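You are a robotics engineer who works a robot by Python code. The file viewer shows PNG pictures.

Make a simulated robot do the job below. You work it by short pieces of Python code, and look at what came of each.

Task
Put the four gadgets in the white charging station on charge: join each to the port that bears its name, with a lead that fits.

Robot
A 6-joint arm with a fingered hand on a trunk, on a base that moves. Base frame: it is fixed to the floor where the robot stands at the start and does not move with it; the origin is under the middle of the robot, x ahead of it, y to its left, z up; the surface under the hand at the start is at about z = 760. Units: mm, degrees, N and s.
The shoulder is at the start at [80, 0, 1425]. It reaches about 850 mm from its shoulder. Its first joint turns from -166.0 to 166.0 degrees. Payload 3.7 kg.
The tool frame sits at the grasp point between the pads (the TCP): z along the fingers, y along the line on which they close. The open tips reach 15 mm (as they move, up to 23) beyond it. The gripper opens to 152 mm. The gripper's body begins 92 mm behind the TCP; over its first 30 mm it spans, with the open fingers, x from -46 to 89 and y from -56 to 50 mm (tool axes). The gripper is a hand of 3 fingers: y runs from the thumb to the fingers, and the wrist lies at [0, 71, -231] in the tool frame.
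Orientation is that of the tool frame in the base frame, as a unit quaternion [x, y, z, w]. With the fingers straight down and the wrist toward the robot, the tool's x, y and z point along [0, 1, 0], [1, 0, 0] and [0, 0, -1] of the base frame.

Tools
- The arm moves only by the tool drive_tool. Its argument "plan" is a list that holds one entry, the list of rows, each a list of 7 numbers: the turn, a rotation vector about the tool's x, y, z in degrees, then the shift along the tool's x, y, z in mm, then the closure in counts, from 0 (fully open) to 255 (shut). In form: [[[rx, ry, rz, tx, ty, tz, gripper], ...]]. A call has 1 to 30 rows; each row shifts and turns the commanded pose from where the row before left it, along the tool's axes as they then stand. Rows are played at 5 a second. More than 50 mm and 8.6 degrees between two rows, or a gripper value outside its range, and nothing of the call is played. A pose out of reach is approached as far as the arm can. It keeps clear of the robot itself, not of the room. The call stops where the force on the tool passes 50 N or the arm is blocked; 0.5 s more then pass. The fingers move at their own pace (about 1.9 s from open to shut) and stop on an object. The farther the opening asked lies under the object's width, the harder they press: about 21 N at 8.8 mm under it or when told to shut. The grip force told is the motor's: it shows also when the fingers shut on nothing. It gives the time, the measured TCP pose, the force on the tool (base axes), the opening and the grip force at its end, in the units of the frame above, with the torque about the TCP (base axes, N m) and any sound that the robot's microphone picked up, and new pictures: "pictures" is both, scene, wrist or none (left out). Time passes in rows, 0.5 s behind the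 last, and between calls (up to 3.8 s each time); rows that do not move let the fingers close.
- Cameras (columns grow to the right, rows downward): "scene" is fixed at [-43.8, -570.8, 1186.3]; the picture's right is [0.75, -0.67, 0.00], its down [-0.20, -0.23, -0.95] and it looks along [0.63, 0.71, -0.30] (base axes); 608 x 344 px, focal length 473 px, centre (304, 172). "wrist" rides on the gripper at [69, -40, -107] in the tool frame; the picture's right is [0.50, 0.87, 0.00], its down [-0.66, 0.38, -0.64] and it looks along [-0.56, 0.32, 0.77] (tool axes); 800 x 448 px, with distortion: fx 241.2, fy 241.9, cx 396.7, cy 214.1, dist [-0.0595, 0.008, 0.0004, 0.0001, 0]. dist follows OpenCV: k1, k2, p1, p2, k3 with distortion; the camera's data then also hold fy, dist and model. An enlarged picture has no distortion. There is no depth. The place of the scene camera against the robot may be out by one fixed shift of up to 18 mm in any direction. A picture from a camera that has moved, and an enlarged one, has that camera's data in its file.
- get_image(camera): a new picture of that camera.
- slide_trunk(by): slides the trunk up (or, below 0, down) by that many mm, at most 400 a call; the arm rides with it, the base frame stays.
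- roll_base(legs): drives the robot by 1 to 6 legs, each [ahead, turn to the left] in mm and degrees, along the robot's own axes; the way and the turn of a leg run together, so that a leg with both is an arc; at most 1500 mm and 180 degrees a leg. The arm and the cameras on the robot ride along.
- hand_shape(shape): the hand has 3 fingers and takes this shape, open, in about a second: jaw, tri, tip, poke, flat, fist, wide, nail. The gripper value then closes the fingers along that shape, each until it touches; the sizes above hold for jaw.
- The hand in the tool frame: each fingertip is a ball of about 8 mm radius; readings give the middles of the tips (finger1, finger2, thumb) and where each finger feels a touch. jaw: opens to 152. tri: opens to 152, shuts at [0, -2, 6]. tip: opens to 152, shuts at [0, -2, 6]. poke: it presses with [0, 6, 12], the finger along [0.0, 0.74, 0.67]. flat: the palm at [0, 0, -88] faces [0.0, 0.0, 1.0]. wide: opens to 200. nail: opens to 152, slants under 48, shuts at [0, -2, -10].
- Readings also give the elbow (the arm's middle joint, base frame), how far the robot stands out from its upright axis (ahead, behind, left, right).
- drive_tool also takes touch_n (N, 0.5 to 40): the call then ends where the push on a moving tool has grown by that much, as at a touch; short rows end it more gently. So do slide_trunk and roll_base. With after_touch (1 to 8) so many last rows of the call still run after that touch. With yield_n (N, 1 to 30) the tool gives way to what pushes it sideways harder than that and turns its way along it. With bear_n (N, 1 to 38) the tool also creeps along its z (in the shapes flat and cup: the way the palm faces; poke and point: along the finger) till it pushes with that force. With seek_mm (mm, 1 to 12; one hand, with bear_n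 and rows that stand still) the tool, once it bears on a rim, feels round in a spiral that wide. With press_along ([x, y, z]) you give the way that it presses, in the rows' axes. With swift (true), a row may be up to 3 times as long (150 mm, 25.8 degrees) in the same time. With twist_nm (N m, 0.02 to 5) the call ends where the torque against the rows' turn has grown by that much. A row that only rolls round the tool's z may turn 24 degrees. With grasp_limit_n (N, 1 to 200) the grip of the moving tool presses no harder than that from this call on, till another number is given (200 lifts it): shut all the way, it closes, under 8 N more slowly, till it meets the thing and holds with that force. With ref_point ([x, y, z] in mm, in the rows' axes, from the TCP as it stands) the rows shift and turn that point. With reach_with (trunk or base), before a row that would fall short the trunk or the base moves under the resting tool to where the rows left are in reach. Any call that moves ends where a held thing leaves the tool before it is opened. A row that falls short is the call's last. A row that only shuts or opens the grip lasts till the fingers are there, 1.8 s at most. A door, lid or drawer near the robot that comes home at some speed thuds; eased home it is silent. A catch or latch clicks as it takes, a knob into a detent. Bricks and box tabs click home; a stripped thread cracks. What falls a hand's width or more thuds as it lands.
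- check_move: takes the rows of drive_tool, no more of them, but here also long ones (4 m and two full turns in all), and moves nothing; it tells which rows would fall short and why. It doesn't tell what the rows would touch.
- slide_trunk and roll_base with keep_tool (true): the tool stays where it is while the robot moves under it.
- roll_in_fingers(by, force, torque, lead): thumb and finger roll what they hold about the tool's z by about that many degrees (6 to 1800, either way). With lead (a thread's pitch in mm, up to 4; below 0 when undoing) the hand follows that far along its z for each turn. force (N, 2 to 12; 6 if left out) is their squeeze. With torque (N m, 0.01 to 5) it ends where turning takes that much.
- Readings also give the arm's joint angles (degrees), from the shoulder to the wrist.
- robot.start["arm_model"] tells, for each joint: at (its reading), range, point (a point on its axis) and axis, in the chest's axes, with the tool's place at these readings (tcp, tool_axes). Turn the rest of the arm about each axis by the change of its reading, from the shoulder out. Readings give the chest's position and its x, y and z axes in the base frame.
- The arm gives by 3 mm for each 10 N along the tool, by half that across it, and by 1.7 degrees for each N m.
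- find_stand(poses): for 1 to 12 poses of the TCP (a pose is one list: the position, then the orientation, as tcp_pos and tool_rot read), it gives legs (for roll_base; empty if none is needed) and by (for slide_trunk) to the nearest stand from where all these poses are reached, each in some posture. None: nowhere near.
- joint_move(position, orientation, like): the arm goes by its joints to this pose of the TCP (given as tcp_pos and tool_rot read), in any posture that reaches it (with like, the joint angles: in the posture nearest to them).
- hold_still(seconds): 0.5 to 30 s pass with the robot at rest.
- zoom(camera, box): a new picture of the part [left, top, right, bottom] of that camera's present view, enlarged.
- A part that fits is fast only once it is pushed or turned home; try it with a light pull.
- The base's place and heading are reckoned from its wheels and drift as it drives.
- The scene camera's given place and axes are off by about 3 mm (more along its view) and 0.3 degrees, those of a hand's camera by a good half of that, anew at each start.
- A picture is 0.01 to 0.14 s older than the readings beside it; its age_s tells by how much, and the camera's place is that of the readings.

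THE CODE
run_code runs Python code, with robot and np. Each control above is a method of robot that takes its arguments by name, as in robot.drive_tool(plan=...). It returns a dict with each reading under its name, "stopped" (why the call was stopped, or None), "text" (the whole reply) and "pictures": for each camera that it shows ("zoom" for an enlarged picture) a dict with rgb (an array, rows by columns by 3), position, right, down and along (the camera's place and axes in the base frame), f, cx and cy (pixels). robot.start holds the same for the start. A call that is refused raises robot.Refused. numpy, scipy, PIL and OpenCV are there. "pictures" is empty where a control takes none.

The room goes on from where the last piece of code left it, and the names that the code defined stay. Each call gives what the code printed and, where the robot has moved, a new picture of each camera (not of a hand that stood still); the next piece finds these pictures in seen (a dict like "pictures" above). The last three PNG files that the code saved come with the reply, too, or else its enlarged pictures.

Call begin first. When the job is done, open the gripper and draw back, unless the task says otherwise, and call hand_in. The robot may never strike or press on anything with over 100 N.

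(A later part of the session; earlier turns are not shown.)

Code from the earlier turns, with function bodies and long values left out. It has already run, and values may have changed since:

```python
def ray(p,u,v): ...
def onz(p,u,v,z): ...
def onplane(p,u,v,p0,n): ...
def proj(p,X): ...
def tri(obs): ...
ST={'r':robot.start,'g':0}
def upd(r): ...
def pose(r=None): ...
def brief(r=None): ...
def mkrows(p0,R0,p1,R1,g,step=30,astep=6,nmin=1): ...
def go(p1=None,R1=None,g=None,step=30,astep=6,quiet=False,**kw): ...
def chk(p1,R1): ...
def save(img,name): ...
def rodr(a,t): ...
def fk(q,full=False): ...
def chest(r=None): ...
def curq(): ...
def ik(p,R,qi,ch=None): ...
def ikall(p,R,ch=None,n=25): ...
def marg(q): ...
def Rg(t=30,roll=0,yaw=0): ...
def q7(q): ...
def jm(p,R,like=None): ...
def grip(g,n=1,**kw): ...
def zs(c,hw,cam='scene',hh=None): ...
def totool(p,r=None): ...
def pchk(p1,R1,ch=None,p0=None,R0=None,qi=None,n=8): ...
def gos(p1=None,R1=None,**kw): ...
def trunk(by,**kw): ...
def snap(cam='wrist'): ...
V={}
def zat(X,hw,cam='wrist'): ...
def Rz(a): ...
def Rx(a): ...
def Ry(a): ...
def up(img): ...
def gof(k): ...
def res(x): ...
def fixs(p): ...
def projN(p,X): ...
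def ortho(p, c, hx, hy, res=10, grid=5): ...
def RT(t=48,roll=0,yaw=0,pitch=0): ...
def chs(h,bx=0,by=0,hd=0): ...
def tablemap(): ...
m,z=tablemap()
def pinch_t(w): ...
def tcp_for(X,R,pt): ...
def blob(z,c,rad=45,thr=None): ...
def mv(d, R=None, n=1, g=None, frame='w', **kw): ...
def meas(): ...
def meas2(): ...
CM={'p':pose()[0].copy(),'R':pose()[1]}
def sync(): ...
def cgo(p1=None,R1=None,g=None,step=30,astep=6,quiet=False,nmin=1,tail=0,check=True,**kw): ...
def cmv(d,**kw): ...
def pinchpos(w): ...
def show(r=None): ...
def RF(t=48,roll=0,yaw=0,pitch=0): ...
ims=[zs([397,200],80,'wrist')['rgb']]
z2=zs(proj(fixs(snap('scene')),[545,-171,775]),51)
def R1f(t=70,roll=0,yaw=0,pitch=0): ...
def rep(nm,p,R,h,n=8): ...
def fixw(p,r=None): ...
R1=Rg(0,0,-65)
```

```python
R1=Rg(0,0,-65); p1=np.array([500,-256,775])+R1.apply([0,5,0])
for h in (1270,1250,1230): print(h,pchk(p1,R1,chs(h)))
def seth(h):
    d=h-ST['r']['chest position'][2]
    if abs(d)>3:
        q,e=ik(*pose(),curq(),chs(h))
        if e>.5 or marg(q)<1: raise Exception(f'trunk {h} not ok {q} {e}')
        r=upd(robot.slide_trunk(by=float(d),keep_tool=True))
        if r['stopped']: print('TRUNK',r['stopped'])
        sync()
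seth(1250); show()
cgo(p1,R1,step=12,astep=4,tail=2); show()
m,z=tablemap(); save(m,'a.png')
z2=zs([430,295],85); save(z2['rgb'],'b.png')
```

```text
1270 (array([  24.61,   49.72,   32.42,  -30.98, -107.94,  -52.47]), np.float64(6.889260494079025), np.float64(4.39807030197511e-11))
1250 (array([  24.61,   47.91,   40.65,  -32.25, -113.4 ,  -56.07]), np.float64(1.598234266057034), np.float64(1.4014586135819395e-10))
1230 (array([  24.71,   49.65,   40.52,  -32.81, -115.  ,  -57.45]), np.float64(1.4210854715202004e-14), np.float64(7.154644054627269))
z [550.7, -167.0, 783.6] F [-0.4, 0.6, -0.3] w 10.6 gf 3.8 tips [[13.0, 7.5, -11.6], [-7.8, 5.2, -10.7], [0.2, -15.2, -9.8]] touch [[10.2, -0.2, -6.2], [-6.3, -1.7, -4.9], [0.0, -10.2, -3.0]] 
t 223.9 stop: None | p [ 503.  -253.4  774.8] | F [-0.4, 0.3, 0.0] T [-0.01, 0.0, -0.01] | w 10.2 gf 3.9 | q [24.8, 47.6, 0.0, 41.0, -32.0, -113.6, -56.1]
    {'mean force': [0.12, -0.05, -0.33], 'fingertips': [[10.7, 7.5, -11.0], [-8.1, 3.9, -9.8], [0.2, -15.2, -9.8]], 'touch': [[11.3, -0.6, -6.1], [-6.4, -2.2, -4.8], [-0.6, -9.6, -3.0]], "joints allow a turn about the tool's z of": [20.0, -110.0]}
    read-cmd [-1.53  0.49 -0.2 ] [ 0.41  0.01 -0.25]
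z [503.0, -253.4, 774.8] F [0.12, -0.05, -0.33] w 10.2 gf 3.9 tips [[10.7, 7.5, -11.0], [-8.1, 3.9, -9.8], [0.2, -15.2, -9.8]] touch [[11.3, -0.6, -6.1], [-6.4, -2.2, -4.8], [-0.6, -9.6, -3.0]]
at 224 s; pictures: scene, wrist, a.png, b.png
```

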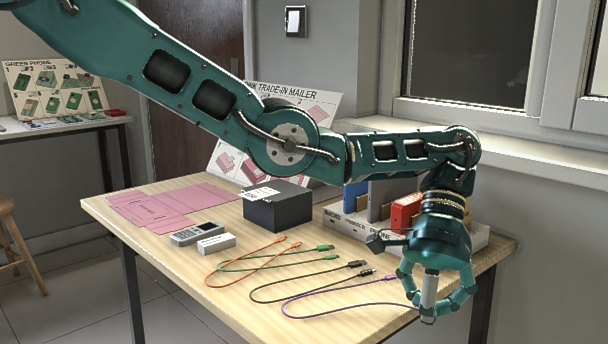

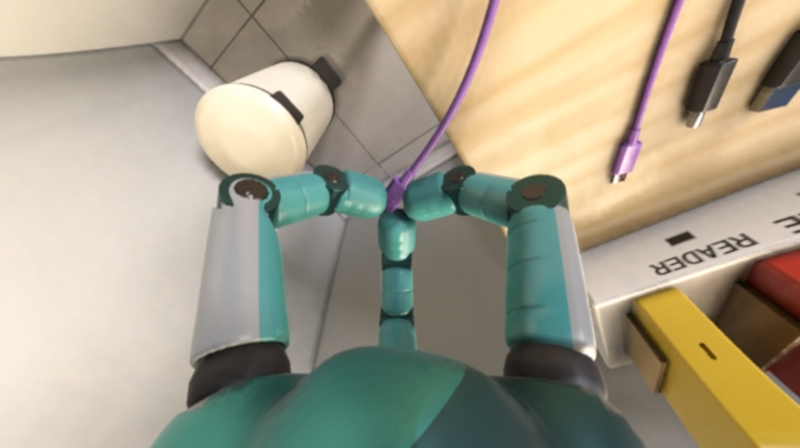

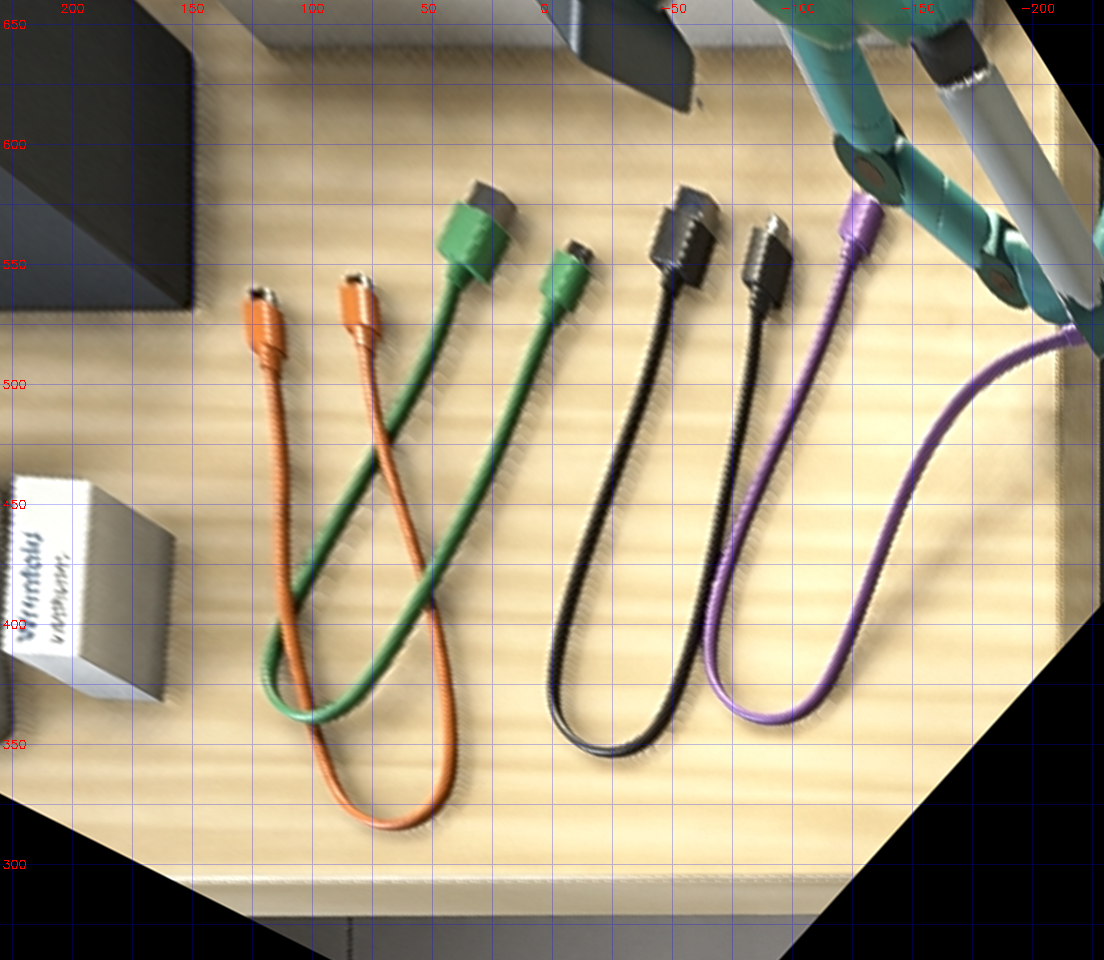

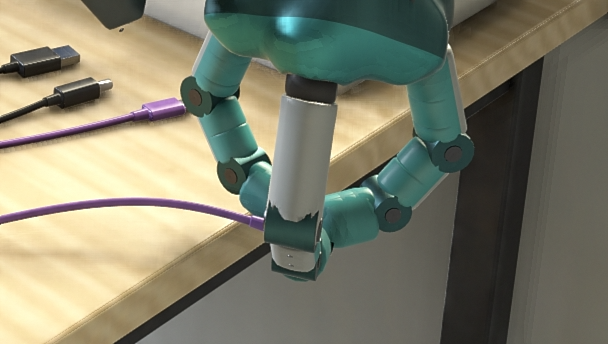

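```python
cmv([0,0,-14],step=5,quiet=True); show()
r=grip(190,6); show()
cmv([0,0,40],step=10,quiet=True)
z1=snap(); z2=zs([420,295],85)
```

```text
z [503.6, -253.0, 759.8] F [0.0, 0.2, -0.4] w 10.0 gf 4.3 tips [[10.7, 7.5, -11.0], [-8.1, 3.9, -9.8], [0.2, -15.2, -9.8]] touch [[10.5, -1.6, -5.7], [-6.1, -2.1, -5.7], [-0.4, -10.0, -3.3]] 
z [503.4, -252.8, 759.4] F [-0.03, -0.09, 0.05] w 38.3 gf 0.0 tips [[24.9, 15.2, -9.9], [-23.9, 14.4, -10.4], [1.2, -27.8, -9.5]] touch None 
Traceback (most recent call last):
  File "code45", line 4, in <module>
    cmv([0,0,40],step=10,quiet=True)
    ~~~^^^^^^^^^^^^^^^^^^^^^^^^^^^^^
  File "code28", line 20, in cmv
    def cmv(d,**kw): return cgo(CM['p']+np.array(d,float),**kw)
                            ~~~^^^^^^^^^^^^^^^^^^^^^^^^^^^^^^^^
  File "code28", line 10, in cgo
    if me>0.5 or mm<0.5: raise Exception(f'unreachable {q} {mm} {me}')
                         ^^^^^^^^^^^^^^^^^^^^^^^^^^^^^^^^^^^^^^^^^^^^^
Exception: unreachable [  24.78   50.39   39.65  -32.87 -115.    -57.59] 1.4210854715202004e-14 10.326595243647972
at 228 s; pictures: scene, wrist
```

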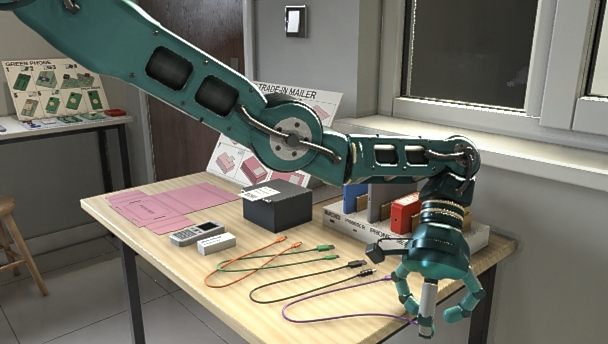

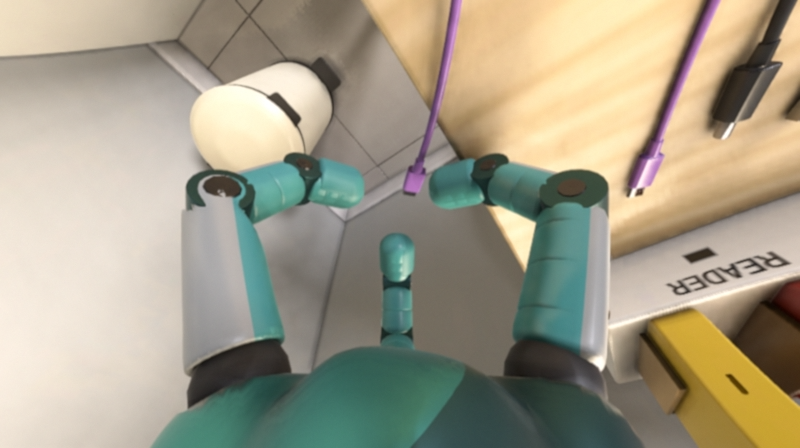

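```python
V['h1']=zs([415,170],67,'wrist')
trunk(50); sync()
V['h2']=zs([415,150],100,'wrist')
V['h3']=fixs(zs([425,315],51))
```

```text
t 228.7 stop: None | p [ 503.8 -252.5  809.3] | F [0.2, 0.5, 0.2] T [0.01, -0.02, 0.02] | w 38.3 gf 0.0 | q [24.7, 48.4, 0.0, 37.0, -31.3, -110.8, -54.2]
    {'fingertips': [[24.9, 15.2, -9.9], [-23.9, 14.4, -10.4], [1.2, -27.8, -9.5]]}
at 229 s; pictures: scene, wrist, 360_zoom.png, 362_zoom.png, 363_zoom.png
```

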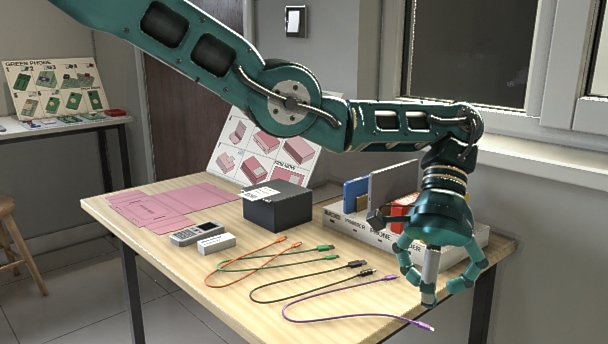

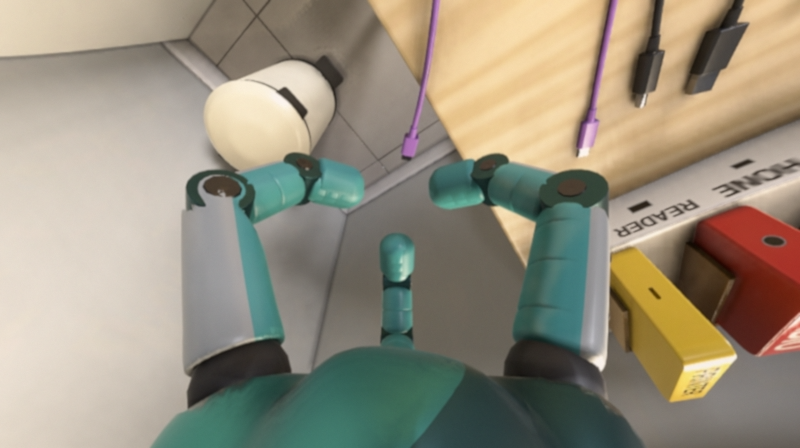

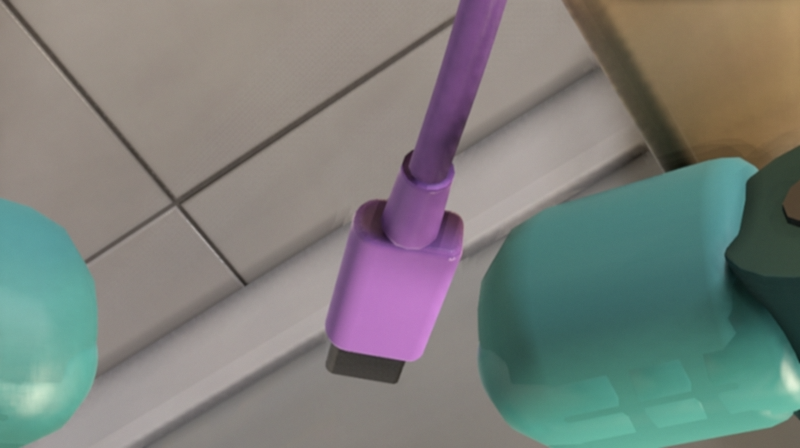

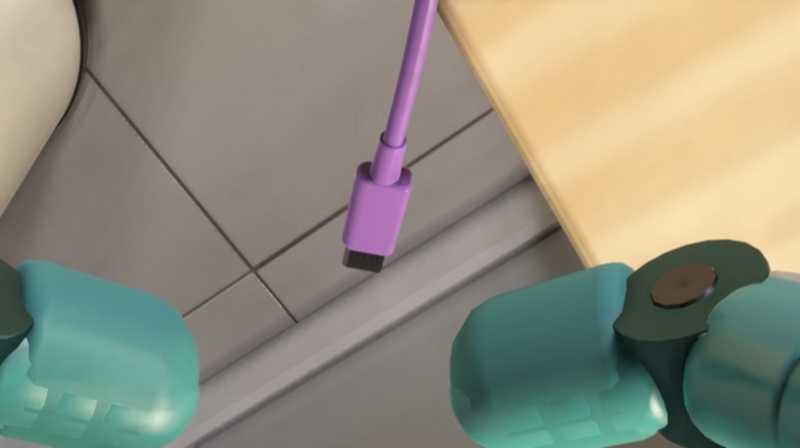

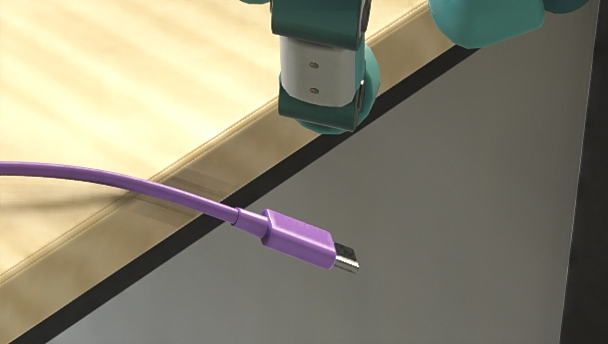

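```python
A,ea=tri([(V['h1'],431,170),(V['h2'],393,140),(V['h3'],238,217)])
B,eb=tri([(V['h1'],365,372),(V['h2'],363,267),(V['h3'],357,264)])
d=(B-A);L=np.linalg.norm(d);d/=L
print(A,ea,B,eb,L,d,'yaw',np.degrees(np.arctan2(d[1],d[0])),'pitch',np.degrees(np.arcsin(d[2])))
```

```text
[ 493.85 -230.81  756.47] [0.87 0.53 0.6 ] [ 516.93 -251.93  742.68] [0.64 0.47 0.38] 34.1937163027619 [ 0.68 -0.62 -0.4 ] yaw -42.4601699877843 pitch -23.787061808932272
at 229 s; pictures: none, as the robot has not moved
```

```python
def handspheres(r=(14,14,14),shape='tip'):
    S=[]
    for a,rr,nm in zip((30,150,270),r,('f1','f2','th')):
        e=np.array([np.cos(np.radians(a)),np.sin(np.radians(a)),0]);z=np.array([0,0,1.])
        if shape=='tip': js=[(rr,6),(rr+17.5,-8.5),(40+.5*rr,-39),(35,-92)]
        else: js=[(rr,-10),(rr+22,-16),(51+.5*rr,-42),(35,-92)]
        for k in range(3):
            for s_ in np.linspace(0,1,4 if k<2 else 6)[:-1]:
                pr=js[k][0]*(1-s_)+js[k+1][0]*s_; pz=js[k][1]*(1-s_)+js[k+1][1]*s_
                S.append((*(e*pr+z*pz),[9.5,10,11.5][k],f'{nm}{k}'))
        S.append((*(e*30+z*-108),22,nm+'base'))
    S+=[(0,0,-125,42,'body'),(73,-42,-113,19,'cam'),(0,25,-170,38,'flange'),(0,71,-231,48,'wrist')]
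    return np.array([s_[:4] for s_ in S],float),[s_[4] for s_ in S]
BOX={'table':([292,-211,700],[870,640,760]),'station':([635.5,-181,760],[815,115,803]),'blue':([638,45,803],[790,56,877]),'grey':([638,-20,803],[800,-10,915]),
'red':([638,-94,803],[750,-68,868]),'yellow':([638,-160,803],[760,-134,885]),'box':([528,147,760],[630,270,838]),'ear':([368,160,760],[438,190,787])}
def clear(p,R,r=(14,14,14),shape='tip',skip=(),top=4):
    S,N=handspheres(r,shape); C=R.apply(S[:,:3])+p; out=[]
    for b,(lo,hi) in BOX.items():
        if b in skip: continue
        lo=np.array(lo);hi=np.array(hi); q=np.maximum(lo-C,C-hi); dd=np.linalg.norm(np.maximum(q,0),axis=1)+np.minimum(q.max(1),0)-S[:,3]
        best={}
        for x,nm in zip(dd,N): best[nm]=min(best.get(nm,1e9),x)
        out+=[(round(float(x),1),b,nm) for nm,x in best.items()]
    return sorted(out)[:top]
def pin(alpha,w,R_=8.5):
    u=np.array([np.cos(np.radians(alpha)),np.sin(np.radians(alpha)),0]); r=(w/2+R_)/.866; return -u*r/2+np.array([0,0,6.])
Xp=A+13*d
for t in (40,55):
  for dy in (0,-15,-25):
    for nm,f,al in (('T2',RT,150),('T1',R1f,30)):
        R=f(t,0,-42+dy,-24); p=Xp-R.apply(pin(al,11)); print(t,dy,nm,clear(p,R,(20,20,20),top=3))
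z=fixs(robot.zoom(camera='scene',box=[250,230,452,344])['pictures']['zoom'])
save(ortho(z,[450,-160,762],130,130,res=3.5,grid=10),'a.png')
```

```text
40 0 T2 [(-8.8, 'table', 'f10'), (-7.8, 'table', 'f11'), (18.3, 'table', 'f12')]
40 0 T1 [(-8.8, 'table', 'th0'), (-7.8, 'table', 'th1'), (18.3, 'table', 'th2')]
40 -15 T2 [(-7.8, 'table', 'f11'), (-5.1, 'table', 'f10'), (18.3, 'table', 'f12')]
40 -15 T1 [(-7.8, 'table', 'th1'), (-5.1, 'table', 'th0'), (18.3, 'table', 'th2')]
40 -25 T2 [(-7.0, 'table', 'f11'), (-1.7, 'table', 'f10'), (16.9, 'table', 'th1')]
40 -25 T1 [(-7.0, 'table', 'th1'), (-1.7, 'table', 'th0'), (16.9, 'table', 'f21')]
55 0 T2 [(-11.8, 'table', 'f11'), (-9.8, 'table', 'f10'), (9.6, 'table', 'f12')]
55 0 T1 [(-11.8, 'table', 'th1'), (-9.8, 'table', 'th0'), (9.6, 'table', 'th2')]
55 -15 T2 [(-11.8, 'table', 'f11'), (-6.3, 'table', 'f10'), (9.6, 'table', 'f12')]
55 -15 T1 [(-11.8, 'table', 'th1'), (-6.3, 'table', 'th0'), (9.6, 'table', 'th2')]
55 -25 T2 [(-10.1, 'table', 'f11'), (-3.1, 'table', 'f10'), (9.6, 'table', 'f12')]
55 -25 T1 [(-10.1, 'table', 'th1'), (-3.1, 'table', 'th0'), (9.6, 'table', 'th2')]
at 229 s; pictures: a.png
```

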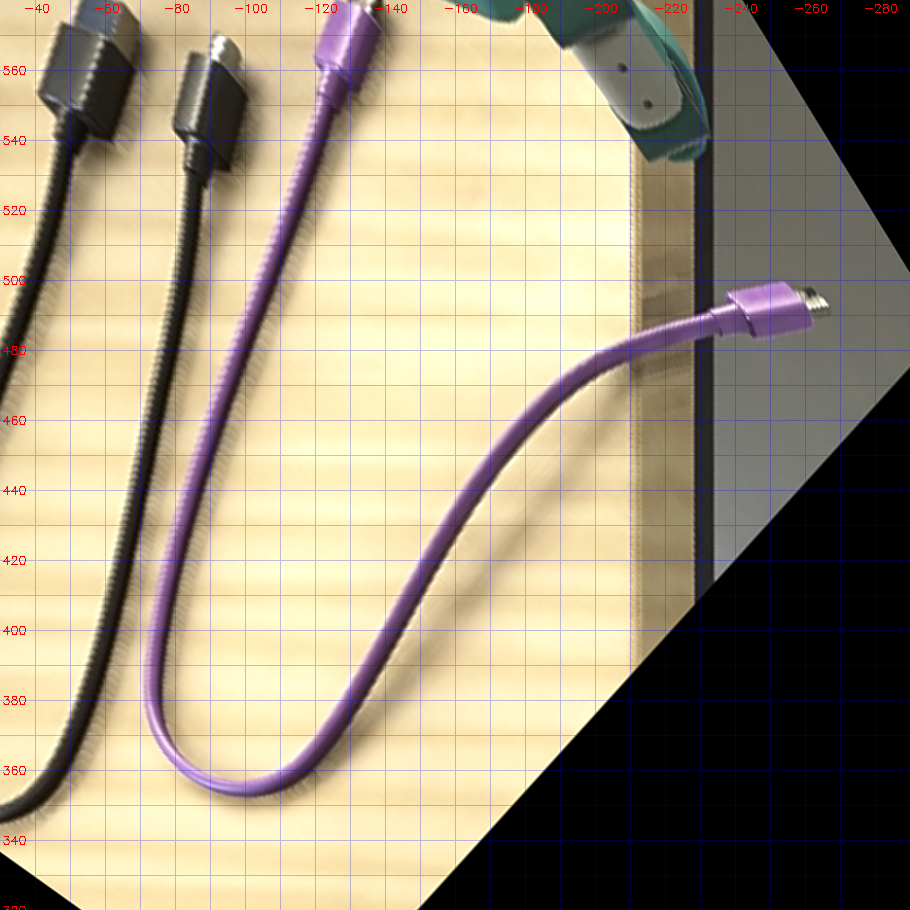

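```python
for s_ in (13,18,22):
  Xp=A+s_*d
  for t in (30,45):
    for dy in (-10,-20):
      for ro in (0,15):
        R=R1f(t,ro,-42+dy,-24); p=Xp-R.apply(pin(30,11)); q,e=ik(p,R,[20,25,60,0,-60,90],chs(1300)); print(s_,t,dy,ro,clear(p,R,(19,19,19),top=2),q.round(),round(e))
```

```text
13 30 -10 0 [(-5.4, 'table', 'th1'), (-4.5, 'table', 'th0')] [ 37.  35.  52.  37. -93.  73.] 0
13 30 -10 15 [(1.0, 'table', 'th0'), (2.4, 'table', 'th1')] [ 44.  31.  55.  50. -90.  69.] 0
13 30 -20 0 [(-4.7, 'table', 'th1'), (-1.4, 'table', 'th0')] [ 37.  32.  57.  37. -88.  82.] 0
13 30 -20 15 [(3.6, 'table', 'th0'), (3.7, 'table', 'th1')] [ 43.  26.  63.  50. -85.  79.] 0
13 45 -10 0 [(-8.9, 'table', 'th1'), (-6.1, 'table', 'th0')] [ 35.  22.  74.  33. -87.  71.] 0
13 45 -10 15 [(-2.0, 'table', 'th0'), (-1.5, 'table', 'th1')] [ 41.  18.  75.  46. -82.  69.] 0
13 45 -20 0 [(-8.9, 'table', 'th1'), (-3.2, 'table', 'th0')] [ 33.  20.  76.  30. -81.  82.] 0
13 45 -20 15 [(-0.7, 'table', 'th1'), (0.7, 'table', 'th0')] [ 39.  15.  80.  43. -74.  78.] 0
18 30 -10 0 [(-6.5, 'table', 'th1'), (-1.4, 'table', 'th0')] [ 37.  36.  49.  37. -91.  72.] 0
18 30 -10 15 [(1.9, 'table', 'th1'), (2.8, 'table', 'th0')] [ 44.  32.  52.  50. -90.  68.] 0
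18 30 -20 0 [(-3.6, 'table', 'th1'), (1.7, 'table', 'th0')] [ 37.  33.  55.  37. -87.  81.] 0
18 30 -20 15 [(4.1, 'table', 'th1'), (5.7, 'table', 'th0')] [ 43.  27.  61.  50. -84.  78.] 0
18 45 -10 0 [(-10.1, 'table', 'th1'), (-3.0, 'table', 'th0')] [ 35.  23.  72.  33. -86.  71.] 0
18 45 -10 15 [(-2.6, 'table', 'th1'), (0.2, 'table', 'th0')] [ 41.  19.  74.  46. -81.  68.] 0
18 45 -20 0 [(-6.9, 'table', 'th1'), (-0.1, 'table', 'th0')] [ 33.  21.  74.  30. -81.  81.] 0
18 45 -20 15 [(-0.5, 'table', 'th1'), (3.1, 'table', 'th0')] [ 39.  16.  78.  44. -74.  78.] 0
22 30 -10 0 [(-5.1, 'table', 'th1'), (1.1, 'table', 'th0')] [ 37.  37.  47.  37. -90.  71.] 0
22 30 -10 15 [(2.3, 'table', 'th1'), (4.8, 'table', 'th0')] [ 43.  33.  50.  50. -89.  67.] 0
22 30 -20 0 [(-1.6, 'table', 'th1'), (4.2, 'table', 'th0')] [ 37.  34.  52.  37. -86.  81.] 0
22 30 -20 15 [(5.0, 'table', 'th1'), (7.8, 'table', 'th0')] [ 43.  28.  59.  50. -83.  77.] 0
22 45 -10 0 [(-7.6, 'table', 'th1'), (-0.5, 'table', 'th0')] [ 35.  23.  71.  33. -85.  70.] 0
22 45 -10 15 [(-2.2, 'table', 'th1'), (2.5, 'table', 'th0')] [ 41.  20.  72.  46. -81.  67.] 0
22 45 -20 0 [(-4.4, 'table', 'th1'), (2.4, 'table', 'th0')] [ 33.  22.  73.  31. -80.  81.] 0
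22 45 -20 15 [(0.6, 'table', 'th1'), (5.5, 'table', 'th0')] [ 39.  17.  77.  44. -73.  77.] 0
at 229 s; pictures: none, as the robot has not moved
```

```python
R1=Rg(0,0,-20)
cgo([530,-150,830],R1,quiet=True)
r=upd(robot.hand_shape(shape='tip')); grip(205,5,grasp_limit_n=200)
Xp1=np.array([561.3,-134,0])
cgo(Xp1+[0,0,790]+R1.apply([0,4.5,0]),R1,tail=2)
z1=zs([397,180],80,'wrist')
```

```text
t 236.3 stop: None | p [ 562.  -130.3  791.1] | F [-0.8, 0.3, 0.4] T [-0.04, -0.04, 0.02] | w 30.1 gf 0.1 | q [7.1, 40.8, 0.0, 48.0, -39.3, -97.3, -79.3]
    {'mean force': [0.55, 0.53, -0.46], 'fingertips': [[19.6, 10.7, 6.1], [-19.2, 11.2, 6.1], [-1.2, -23.2, 5.9]], "joints allow a turn about the tool's z of": [20.0, -80.0]}
    read-cmd [-0.84 -0.53  1.1 ] [-0.11  0.02  0.08]
at 236 s; pictures: scene, wrist, 370_zoom.png
```

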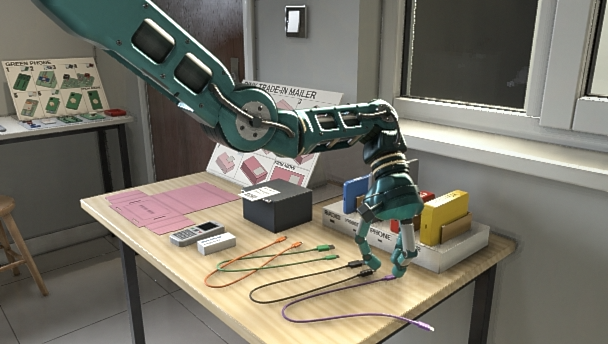

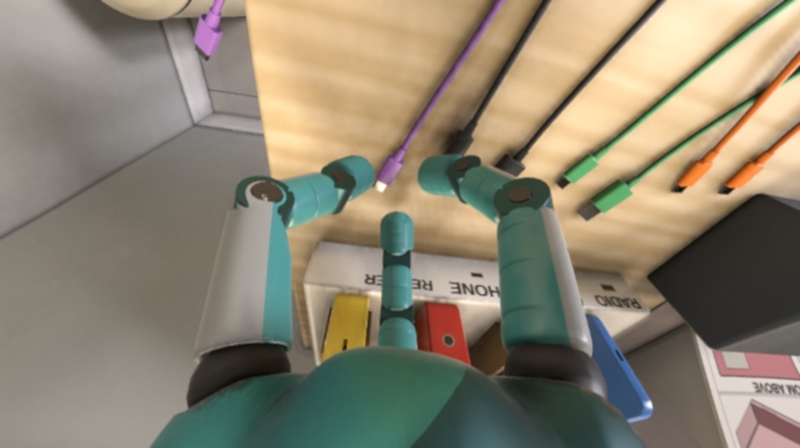

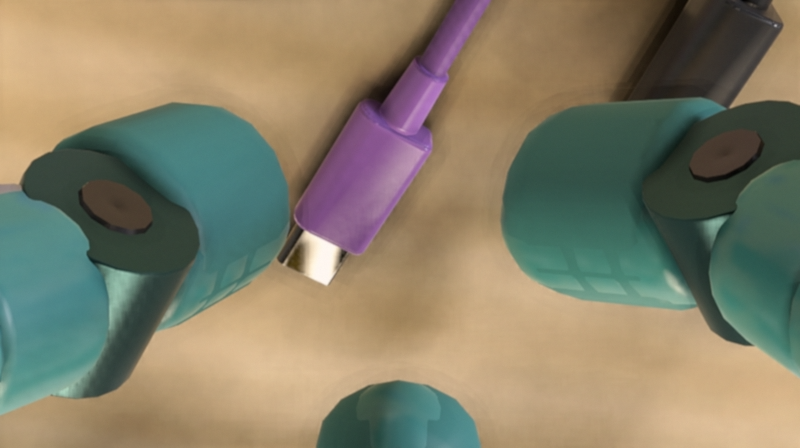

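```python
grip(218,4)
r=cmv([0,0,-20],step=1,touch_n=2.5,quiet=True); show()
r=grip(218,4,bear_n=3); show()
ims=[zs([397,185],80,'wrist')['rgb']]
r=grip(255,3,grasp_limit_n=5,bear_n=3); show(); sync(); ims.append(zs([397,185],80,'wrist')['rgb'])
cmv([0,0,8],step=8,quiet=True,tail=2); show(); ims.append(zs([397,185],80,'wrist')['rgb'])
cmv([0,0,4],step=8,quiet=True,tail=5); show(); ims.append(zs([397,185],80,'wrist')['rgb'])
save(np.vstack([np.hstack(ims[:2]),np.hstack(ims[2:])]),'a.png')
z2=zs(proj(fixs(snap('scene')),[560,-134,775]),51); save(z2['rgb'],'b.png')
```

```text
z [561.8, -129.6, 774.5] F [0.1, 0.0, 0.5] w 22.5 gf 0.0 tips [[17.1, 10.5, 6.1], [-17.2, 9.4, 5.7], [0.6, -19.6, 5.3]] touch [[14.7, 9.2, 16.2], None, None] stopped in row 19: the force on the tool changed by as much as was asked; the commanded pose now lies on the row's line, as far along as the tool got
z [561.8, -129.6, 774.3] F [-0.23, 0.02, 2.9] w 22.4 gf 0.1 tips [[17.1, 10.5, 6.1], [-17.2, 9.4, 5.7], [0.6, -19.6, 5.3]] touch [[14.8, 8.3, 16.4], [-15.2, 10.0, 15.6], [0.4, -20.8, 15.7]] 
z [563.9, -130.5, 776.8] F [-0.12, 0.09, 3.31] w 7.6 gf 5.1 tips [[10.2, 6.5, 5.9], [-10.6, 4.9, 6.3], [0.2, -12.9, 6.4]] touch [[11.2, 1.1, 13.3], [-7.5, 2.5, 12.6], [-0.5, -7.5, 12.0]] 
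z [562.0, -130.6, 781.7] F [0.11, 0.15, 0.13] w 0.0 gf 4.8 tips [[7.0, 4.1, 6.9], [-7.0, 3.9, 6.5], [0.4, -7.0, 7.0]] touch None stopped in row 3: the held thing left the tool; the commanded pose is now the measured one
z [562.7, -130.4, 786.3] F [-0.03, 0.13, 0.08] w 0.0 gf 5.5 tips [[7.0, 4.1, 6.9], [-7.0, 3.9, 6.5], [0.4, -7.0, 7.0]] touch None
at 247 s; pictures: scene, wrist, a.png, b.png
```

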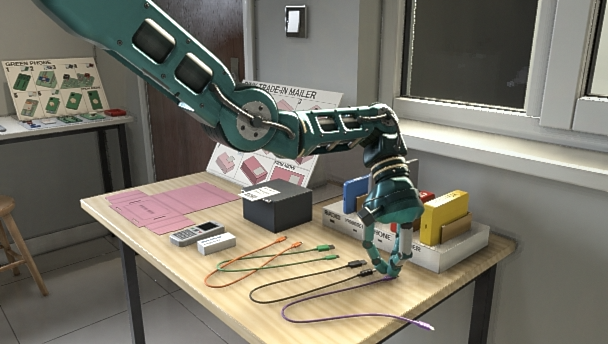

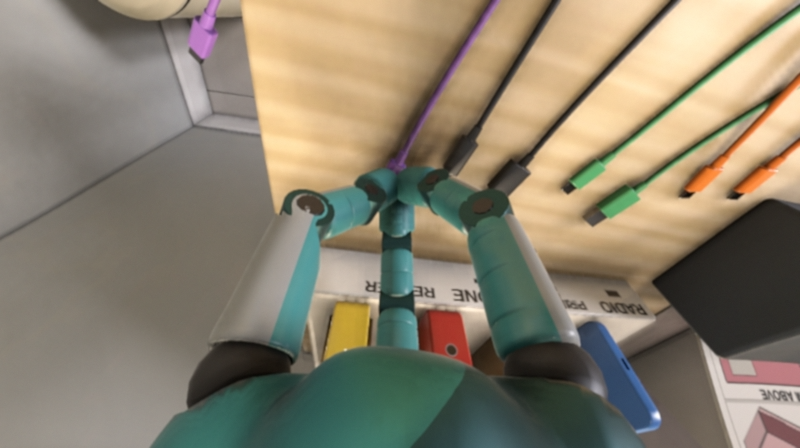

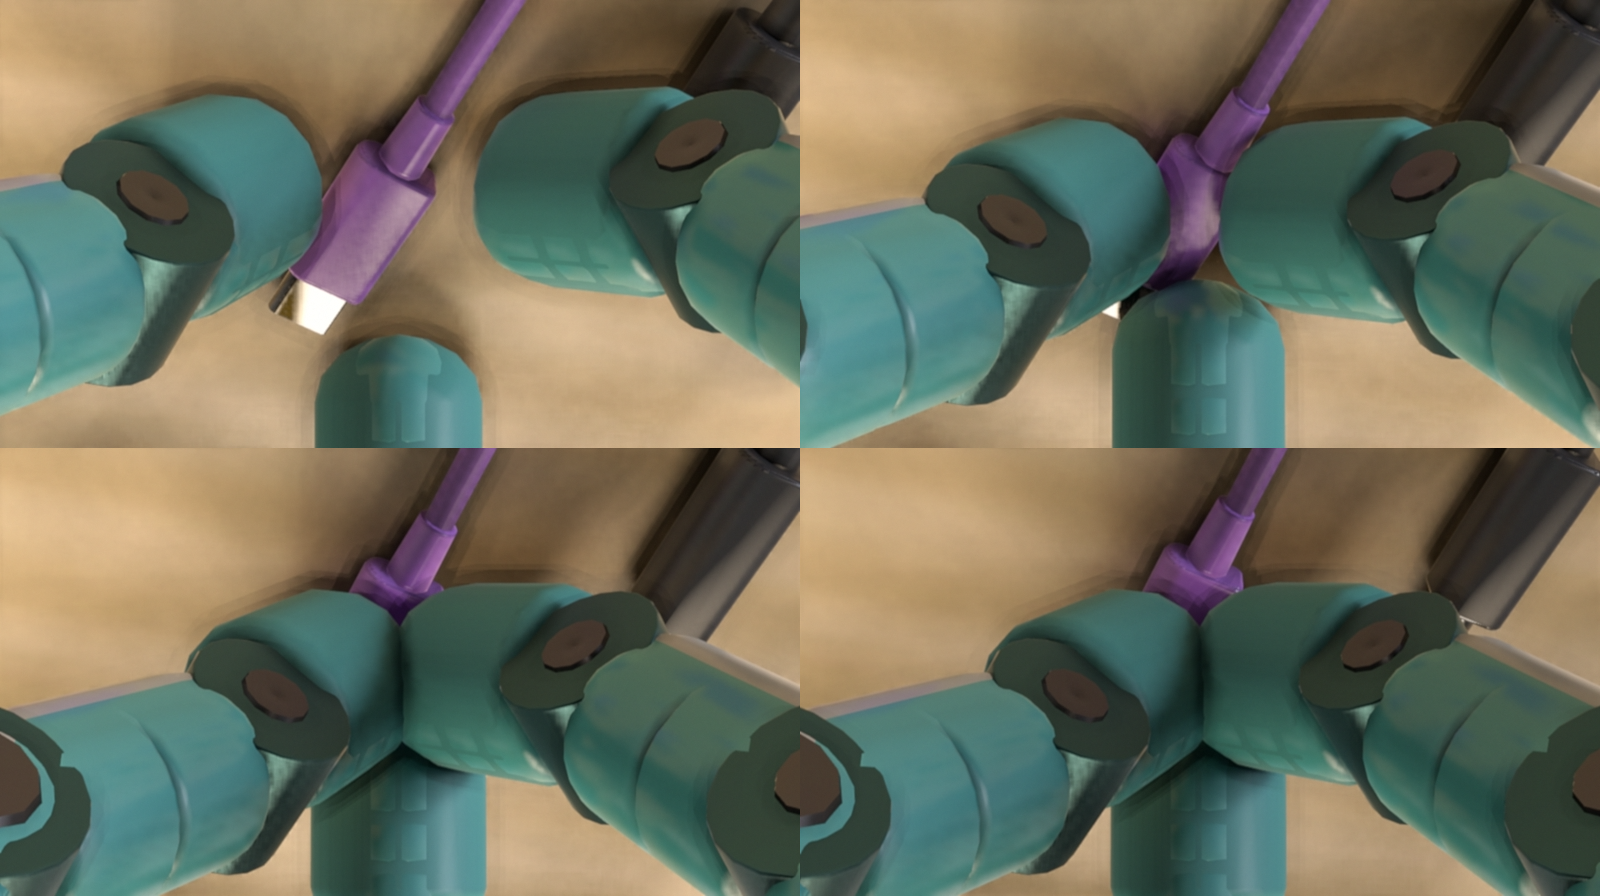

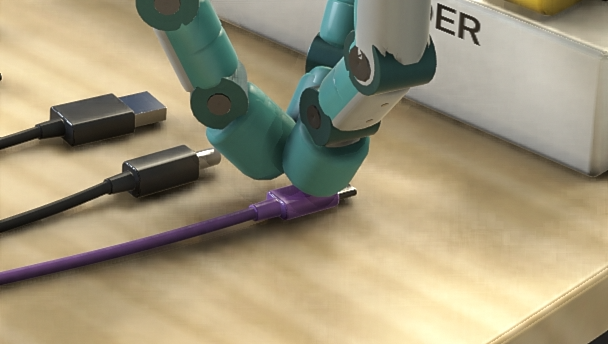

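```python
def shape(sh,g,at=None):
    if at is not None: cgo(at,quiet=True)
    c=clear(CM['p'],CM['R'],(84,84,84),top=1); 
    if c[0][0]<3: raise Exception(f'no room to open {c}')
    upd(robot.hand_shape(shape=sh)); ST['shape']=sh; grip(g,4,grasp_limit_n=200)
def nailpick(X,yaw,w=11,lift=12):
    R=Rg(0,0,yaw); go_=int(round(255-(w+11)/152*255))
    cgo(np.array([X[0],X[1],772])+R.apply([0,w/4+1.7,0]),R,g=go_,tail=2,quiet=True,grasp_limit_n=200)
    r=cmv([0,0,-18],step=1,touch_n=2.5,quiet=True); show()
    grip(go_,4,bear_n=3); im0=zs([397,200],80,'wrist')['rgb']
    grip(255,3,grasp_limit_n=5,bear_n=3); show(); sync()
    cmv([0,0,lift],step=8,quiet=True,tail=2); show()
    save(np.hstack([im0,zs([397,200],80,'wrist')['rgb']]),'pick.png')
shape('nail',210,[530,-150,825])
nailpick([561.3,-134],-20)
```

```text
Traceback (most recent call last):
  File "code52", line 15, in <module>
    shape('nail',210,[530,-150,825])
    ~~~~~^^^^^^^^^^^^^^^^^^^^^^^^^^^
  File "code52", line 5, in shape
    if c[0][0]<3: raise Exception(f'no room to open {c}')
                  ^^^^^^^^^^^^^^^^^^^^^^^^^^^^^^^^^^^^^^^
Exception: no room to open [(-1.7, 'yellow', 'f21')]
at 248 s; pictures: scene, wrist
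```

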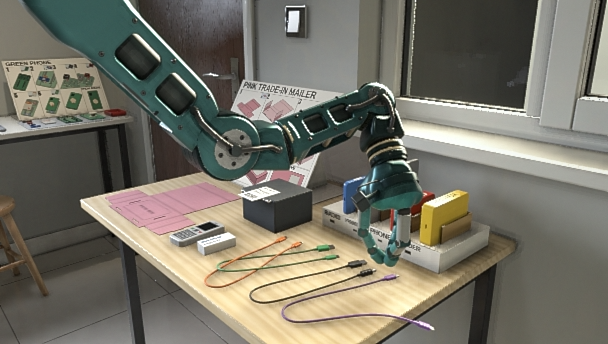

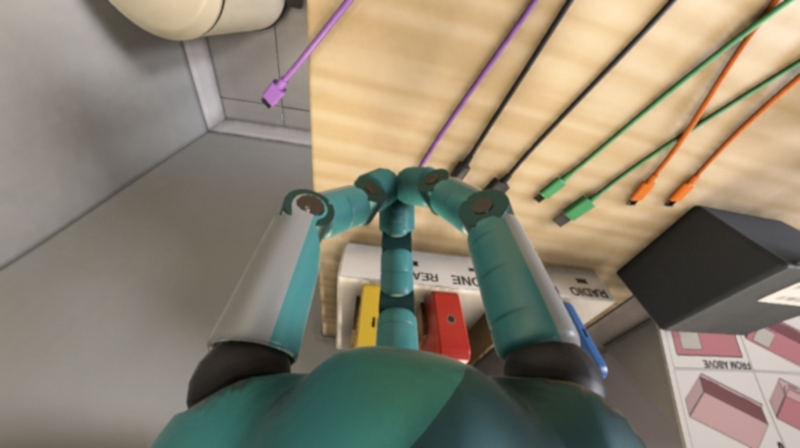

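```python
def handspheres(r=(14,14,14),shape='tip'):
    S=[]
    for a,rr,nm in zip((30,150,270),r,('f1','f2','th')):
        e=np.array([np.cos(np.radians(a)),np.sin(np.radians(a)),0]);z=np.array([0,0,1.])
        if shape=='tip' or rr>38: js=[(rr,7),(np.interp(rr,[6,14,84],[28,34.5,82]),np.interp(rr,[6,14,84],[-11,-12.5,-20])),(np.interp(rr,[6,14,84],[44,49,72]),np.interp(rr,[6,14,84],[-39,-40,-50])),(35,-92)]
        else: js=[(rr,-10),(rr+24,-18),(52+.5*rr,-44),(35,-92)]
        for k in range(3):
            for s_ in np.linspace(0,1,4 if k<2 else 6)[:-1]:
                pr=js[k][0]*(1-s_)+js[k+1][0]*s_; pz=js[k][1]*(1-s_)+js[k+1][1]*s_
                S.append((*(e*pr+z*pz),[9,10.5,11.5][k],f'{nm}{k}'))
        S.append((*(e*30+z*-108),22,nm+'base'))
    S+=[(0,0,-125,42,'body'),(73,-42,-113,19,'cam'),(0,25,-170,38,'flange'),(0,71,-231,48,'wrist')]
    return np.array([s_[:4] for s_ in S],float),[s_[4] for s_ in S]
shape('nail',210,[515,-150,822])
nailpick([561.3,-134],-20)
```

```text
z [563.0, -130.6, 763.2] F [-0.3, -0.5, 0.3] w 22.2 gf 0.1 tips [[17.2, 9.4, -10.7], [-17.1, 10.6, -9.8], [0.1, -19.0, -9.4]] touch [[29.0, 20.0, -6.3], None, None] stopped in row 12: the force on the tool changed by as much as was asked; the commanded pose now lies on the row's line, as far along as the tool got
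z [563.4, -129.5, 761.0] F [0.14, -0.17, 2.01] w 7.0 gf 2.9 tips [[4.9, 3.3, -12.0], [-9.5, 4.9, -10.6], [-0.3, -11.7, -10.8]] touch [None, None, [2.3, -6.1, -5.6]] 
z [562.0, -129.5, 767.6] F [0.5, 0.7, 0.5] w 0.0 gf 1.0 tips [[5.6, 2.8, -9.4], [-7.4, 4.6, -8.0], [0.6, -10.4, -8.5]] touch None stopped in row 3: the held thing left the tool; the commanded pose is now the measured one
at 261 s; pictures: scene, wrist, pick.png
```

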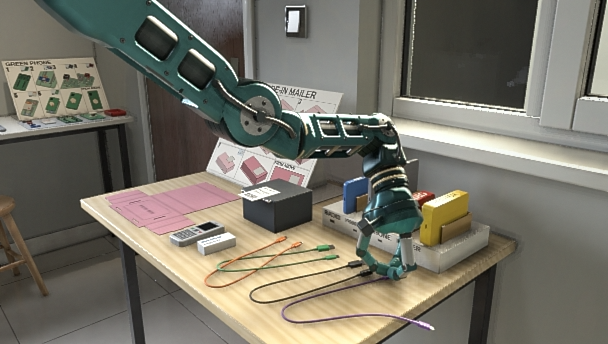

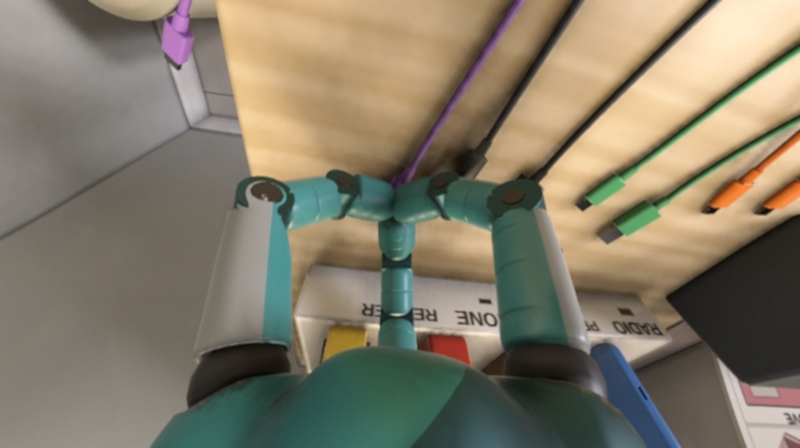

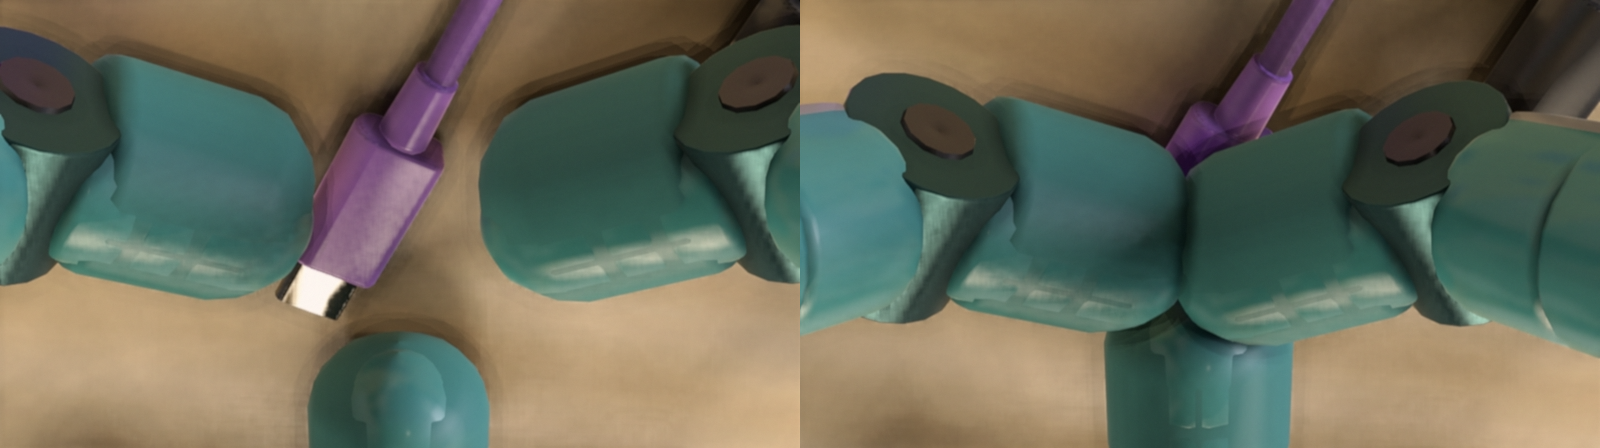

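```python
R1=Rg(0,0,-20)
cgo(np.array([561,-134.5,772])+R1.apply([0,1.5,0]),R1,g=250,quiet=True,tail=2)
r=cmv([0,0,-12],step=1,touch_n=2,quiet=True); show()
cmv([0,0,-1],quiet=True,tail=2); show()
cmv([6,-24,0],step=4,quiet=True,tail=2); show()
cmv([0,0,25],quiet=True); grip(205,4)
z1=zs([397,170],100,'wrist')
z=fixs(robot.zoom(camera='scene',box=[250,230,452,344])['pictures']['zoom'])
save(ortho(z,[470,-160,762],130,130,res=3.5,grid=10),'a.png')
```

```text
z [561.9, -134.4, 765.4] F [0.2, -0.7, 0.9] w 3.2 gf 0.1 tips [[8.1, 5.0, -10.2], [-8.8, 5.1, -9.7], [-0.2, -9.9, -9.1]] touch [[8.1, 5.7, -2.3], None, None] stopped in row 11: the force on the tool changed by as much as was asked; the commanded pose now lies on the row's line, as far along as the tool got
z [562.7, -133.6, 763.3] F [0.4, -0.28, 1.39] w 3.3 gf 0.1 tips [[8.1, 5.0, -10.2], [-7.6, 4.9, -9.5], [-0.2, -9.9, -9.1]] touch [[8.2, 4.0, -2.6], [-5.0, 2.8, -2.9], None] 
z [567.6, -159.5, 762.5] F [0.22, -0.26, -0.22] w 3.2 gf 0.1 tips [[8.9, 5.7, -9.1], [-7.6, 4.9, -9.5], [-0.2, -9.9, -9.1]] touch None
at 269 s; pictures: scene, wrist, a.png
```

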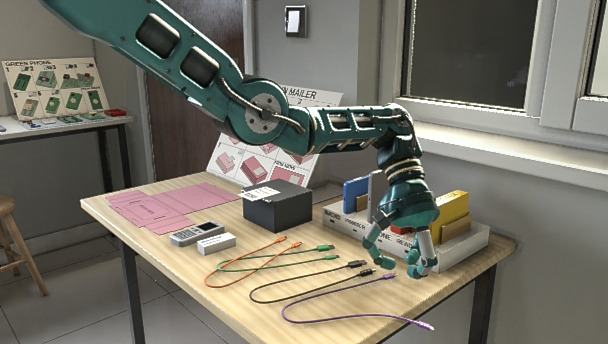

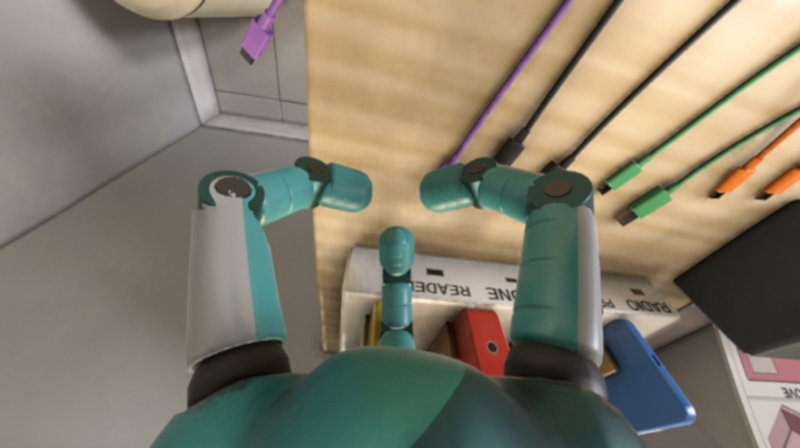

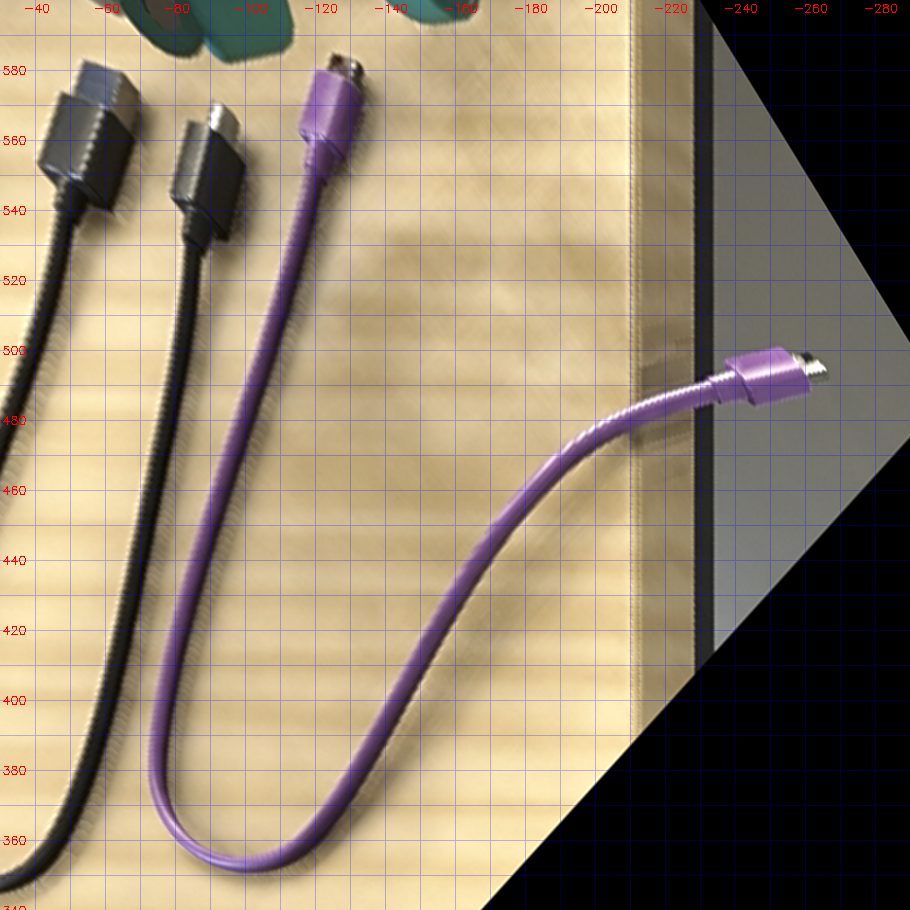

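```python
cgo([545,-175,772],R1,g=240,quiet=True,tail=2)
r=cmv([0,0,-18],step=1,touch_n=2,quiet=True); show()
cmv([0,0,-2.5],quiet=True,tail=3); show()
for i in range(7):
    r=cmv([-1.2,0,0],quiet=True,tail=3); print(r['tcp_pos'],r['mean force'])
cmv([0,0,25],quiet=True)
```

```text
z [545.0, -173.7, 757.5] F [-0.2, -0.9, 0.2] w 9.6 gf 0.0 tips [[10.7, 7.2, -9.8], [-10.6, 6.4, -10.0], [-0.2, -13.2, -9.9]] touch [[11.5, 6.6, -2.3], None, None] stopped in row 15: the force on the tool changed by as much as was asked; the commanded pose now lies on the row's line, as far along as the tool got
z [545.2, -173.5, 757.3] F [-1.04, -0.6, 4.46] w 8.6 gf 0.0 tips [[11.0, 5.8, -9.8], [-10.6, 6.4, -10.0], [-0.2, -11.7, -9.8]] touch [[10.9, 6.0, -2.4], [-11.4, 6.3, -1.7], [-0.4, -11.2, -2.1]] 
[545.1, -173.5, 757.5] [0.88, 0.28, 4.42]
[544.7, -173.9, 758.6] [1.75, 0.27, 5.5]
[543.9, -174.8, 758.3] [1.73, 0.4, 5.45]
[540.4, -173.6, 758.3] [2.07, 0.28, 5.47]
[540.9, -174.8, 758.7] [2.14, -0.36, 6.05]
[540.1, -174.7, 758.7] [1.79, 0.36, 5.45]
[539.7, -174.7, 758.6] [2.09, -0.23, 5.39]
at 282 s; pictures: scene, wrist
```

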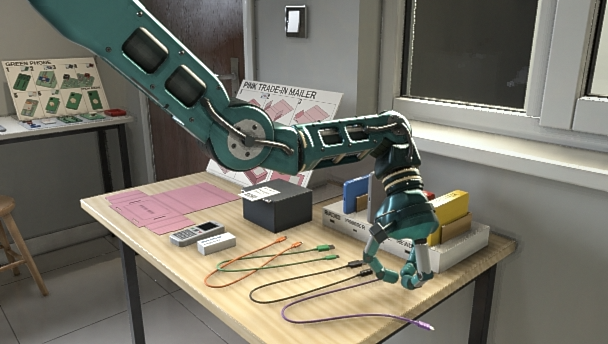

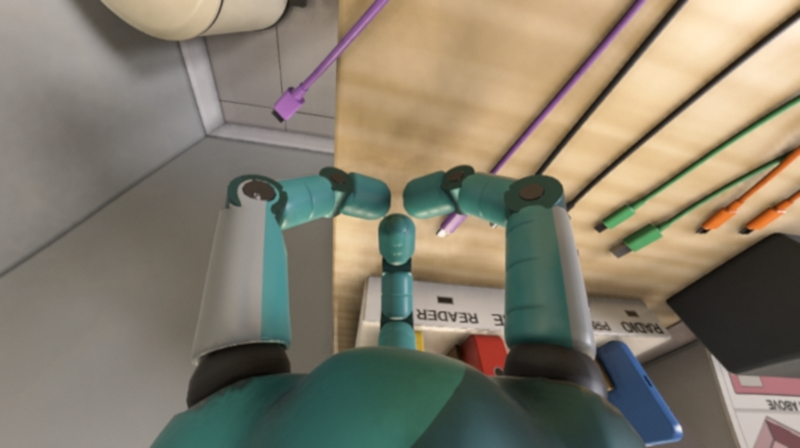

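```python
shape('tip',240,[515,-150,822])
cgo([545,-178,785],R1,g=240,quiet=True,tail=2)
r=cmv([0,0,-18],step=1,touch_n=2,quiet=True); show()
cmv([0,0,-2.5],quiet=True,tail=3); show()
for i in range(8):
    r=cmv([-1.5,0,0],quiet=True,tail=3); print(r['tcp_pos'],r['mean force'])
show()
cmv([0,0,25],quiet=True)
```

```text
z [546.2, -178.8, 776.4] F [0.8, 0.2, 0.1] w 9.8 gf 0.0 tips [[10.9, 6.4, 6.8], [-11.0, 6.1, 6.3], [0.4, -13.5, 5.4]] touch [None, None, [0.0, -14.2, 16.1]] stopped in row 13: the force on the tool changed by as much as was asked; the commanded pose now lies on the row's line, as far along as the tool got
z [546.0, -178.9, 776.3] F [0.03, -0.63, 5.65] w 9.6 gf 0.1 tips [[10.9, 6.4, 6.8], [-11.0, 6.1, 6.3], [0.7, -12.4, 6.1]] touch [None, None, [0.7, -14.3, 14.8]] 
[545.0, -178.5, 776.4] [1.97, -0.44, 5.49]
[544.2, -179.5, 775.7] [1.87, 0.4, 5.97]
[543.1, -178.7, 775.9] [2.07, 0.45, 6.07]
[541.1, -178.6, 775.7] [2.72, 0.01, 7.41]
[539.8, -178.6, 775.7] [2.64, -0.18, 6.96]
[538.7, -179.8, 776.3] [1.61, 0.21, 6.01]
[534.7, -178.9, 775.5] [1.17, 0.37, 6.5]
[534.7, -177.0, 774.4] [0.81, 0.96, 5.34]
z [534.7, -177.0, 774.4] F [0.81, 0.96, 5.34] w 9.5 gf 0.1 tips [[11.2, 6.1, 6.0], [-11.2, 5.9, 6.0], [0.5, -12.4, 6.8]] touch [[10.0, 3.5, 15.0], [-10.9, 3.6, 14.7], [-0.6, -12.7, 15.5]]
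at 302 s; pictures: scene, wrist
```

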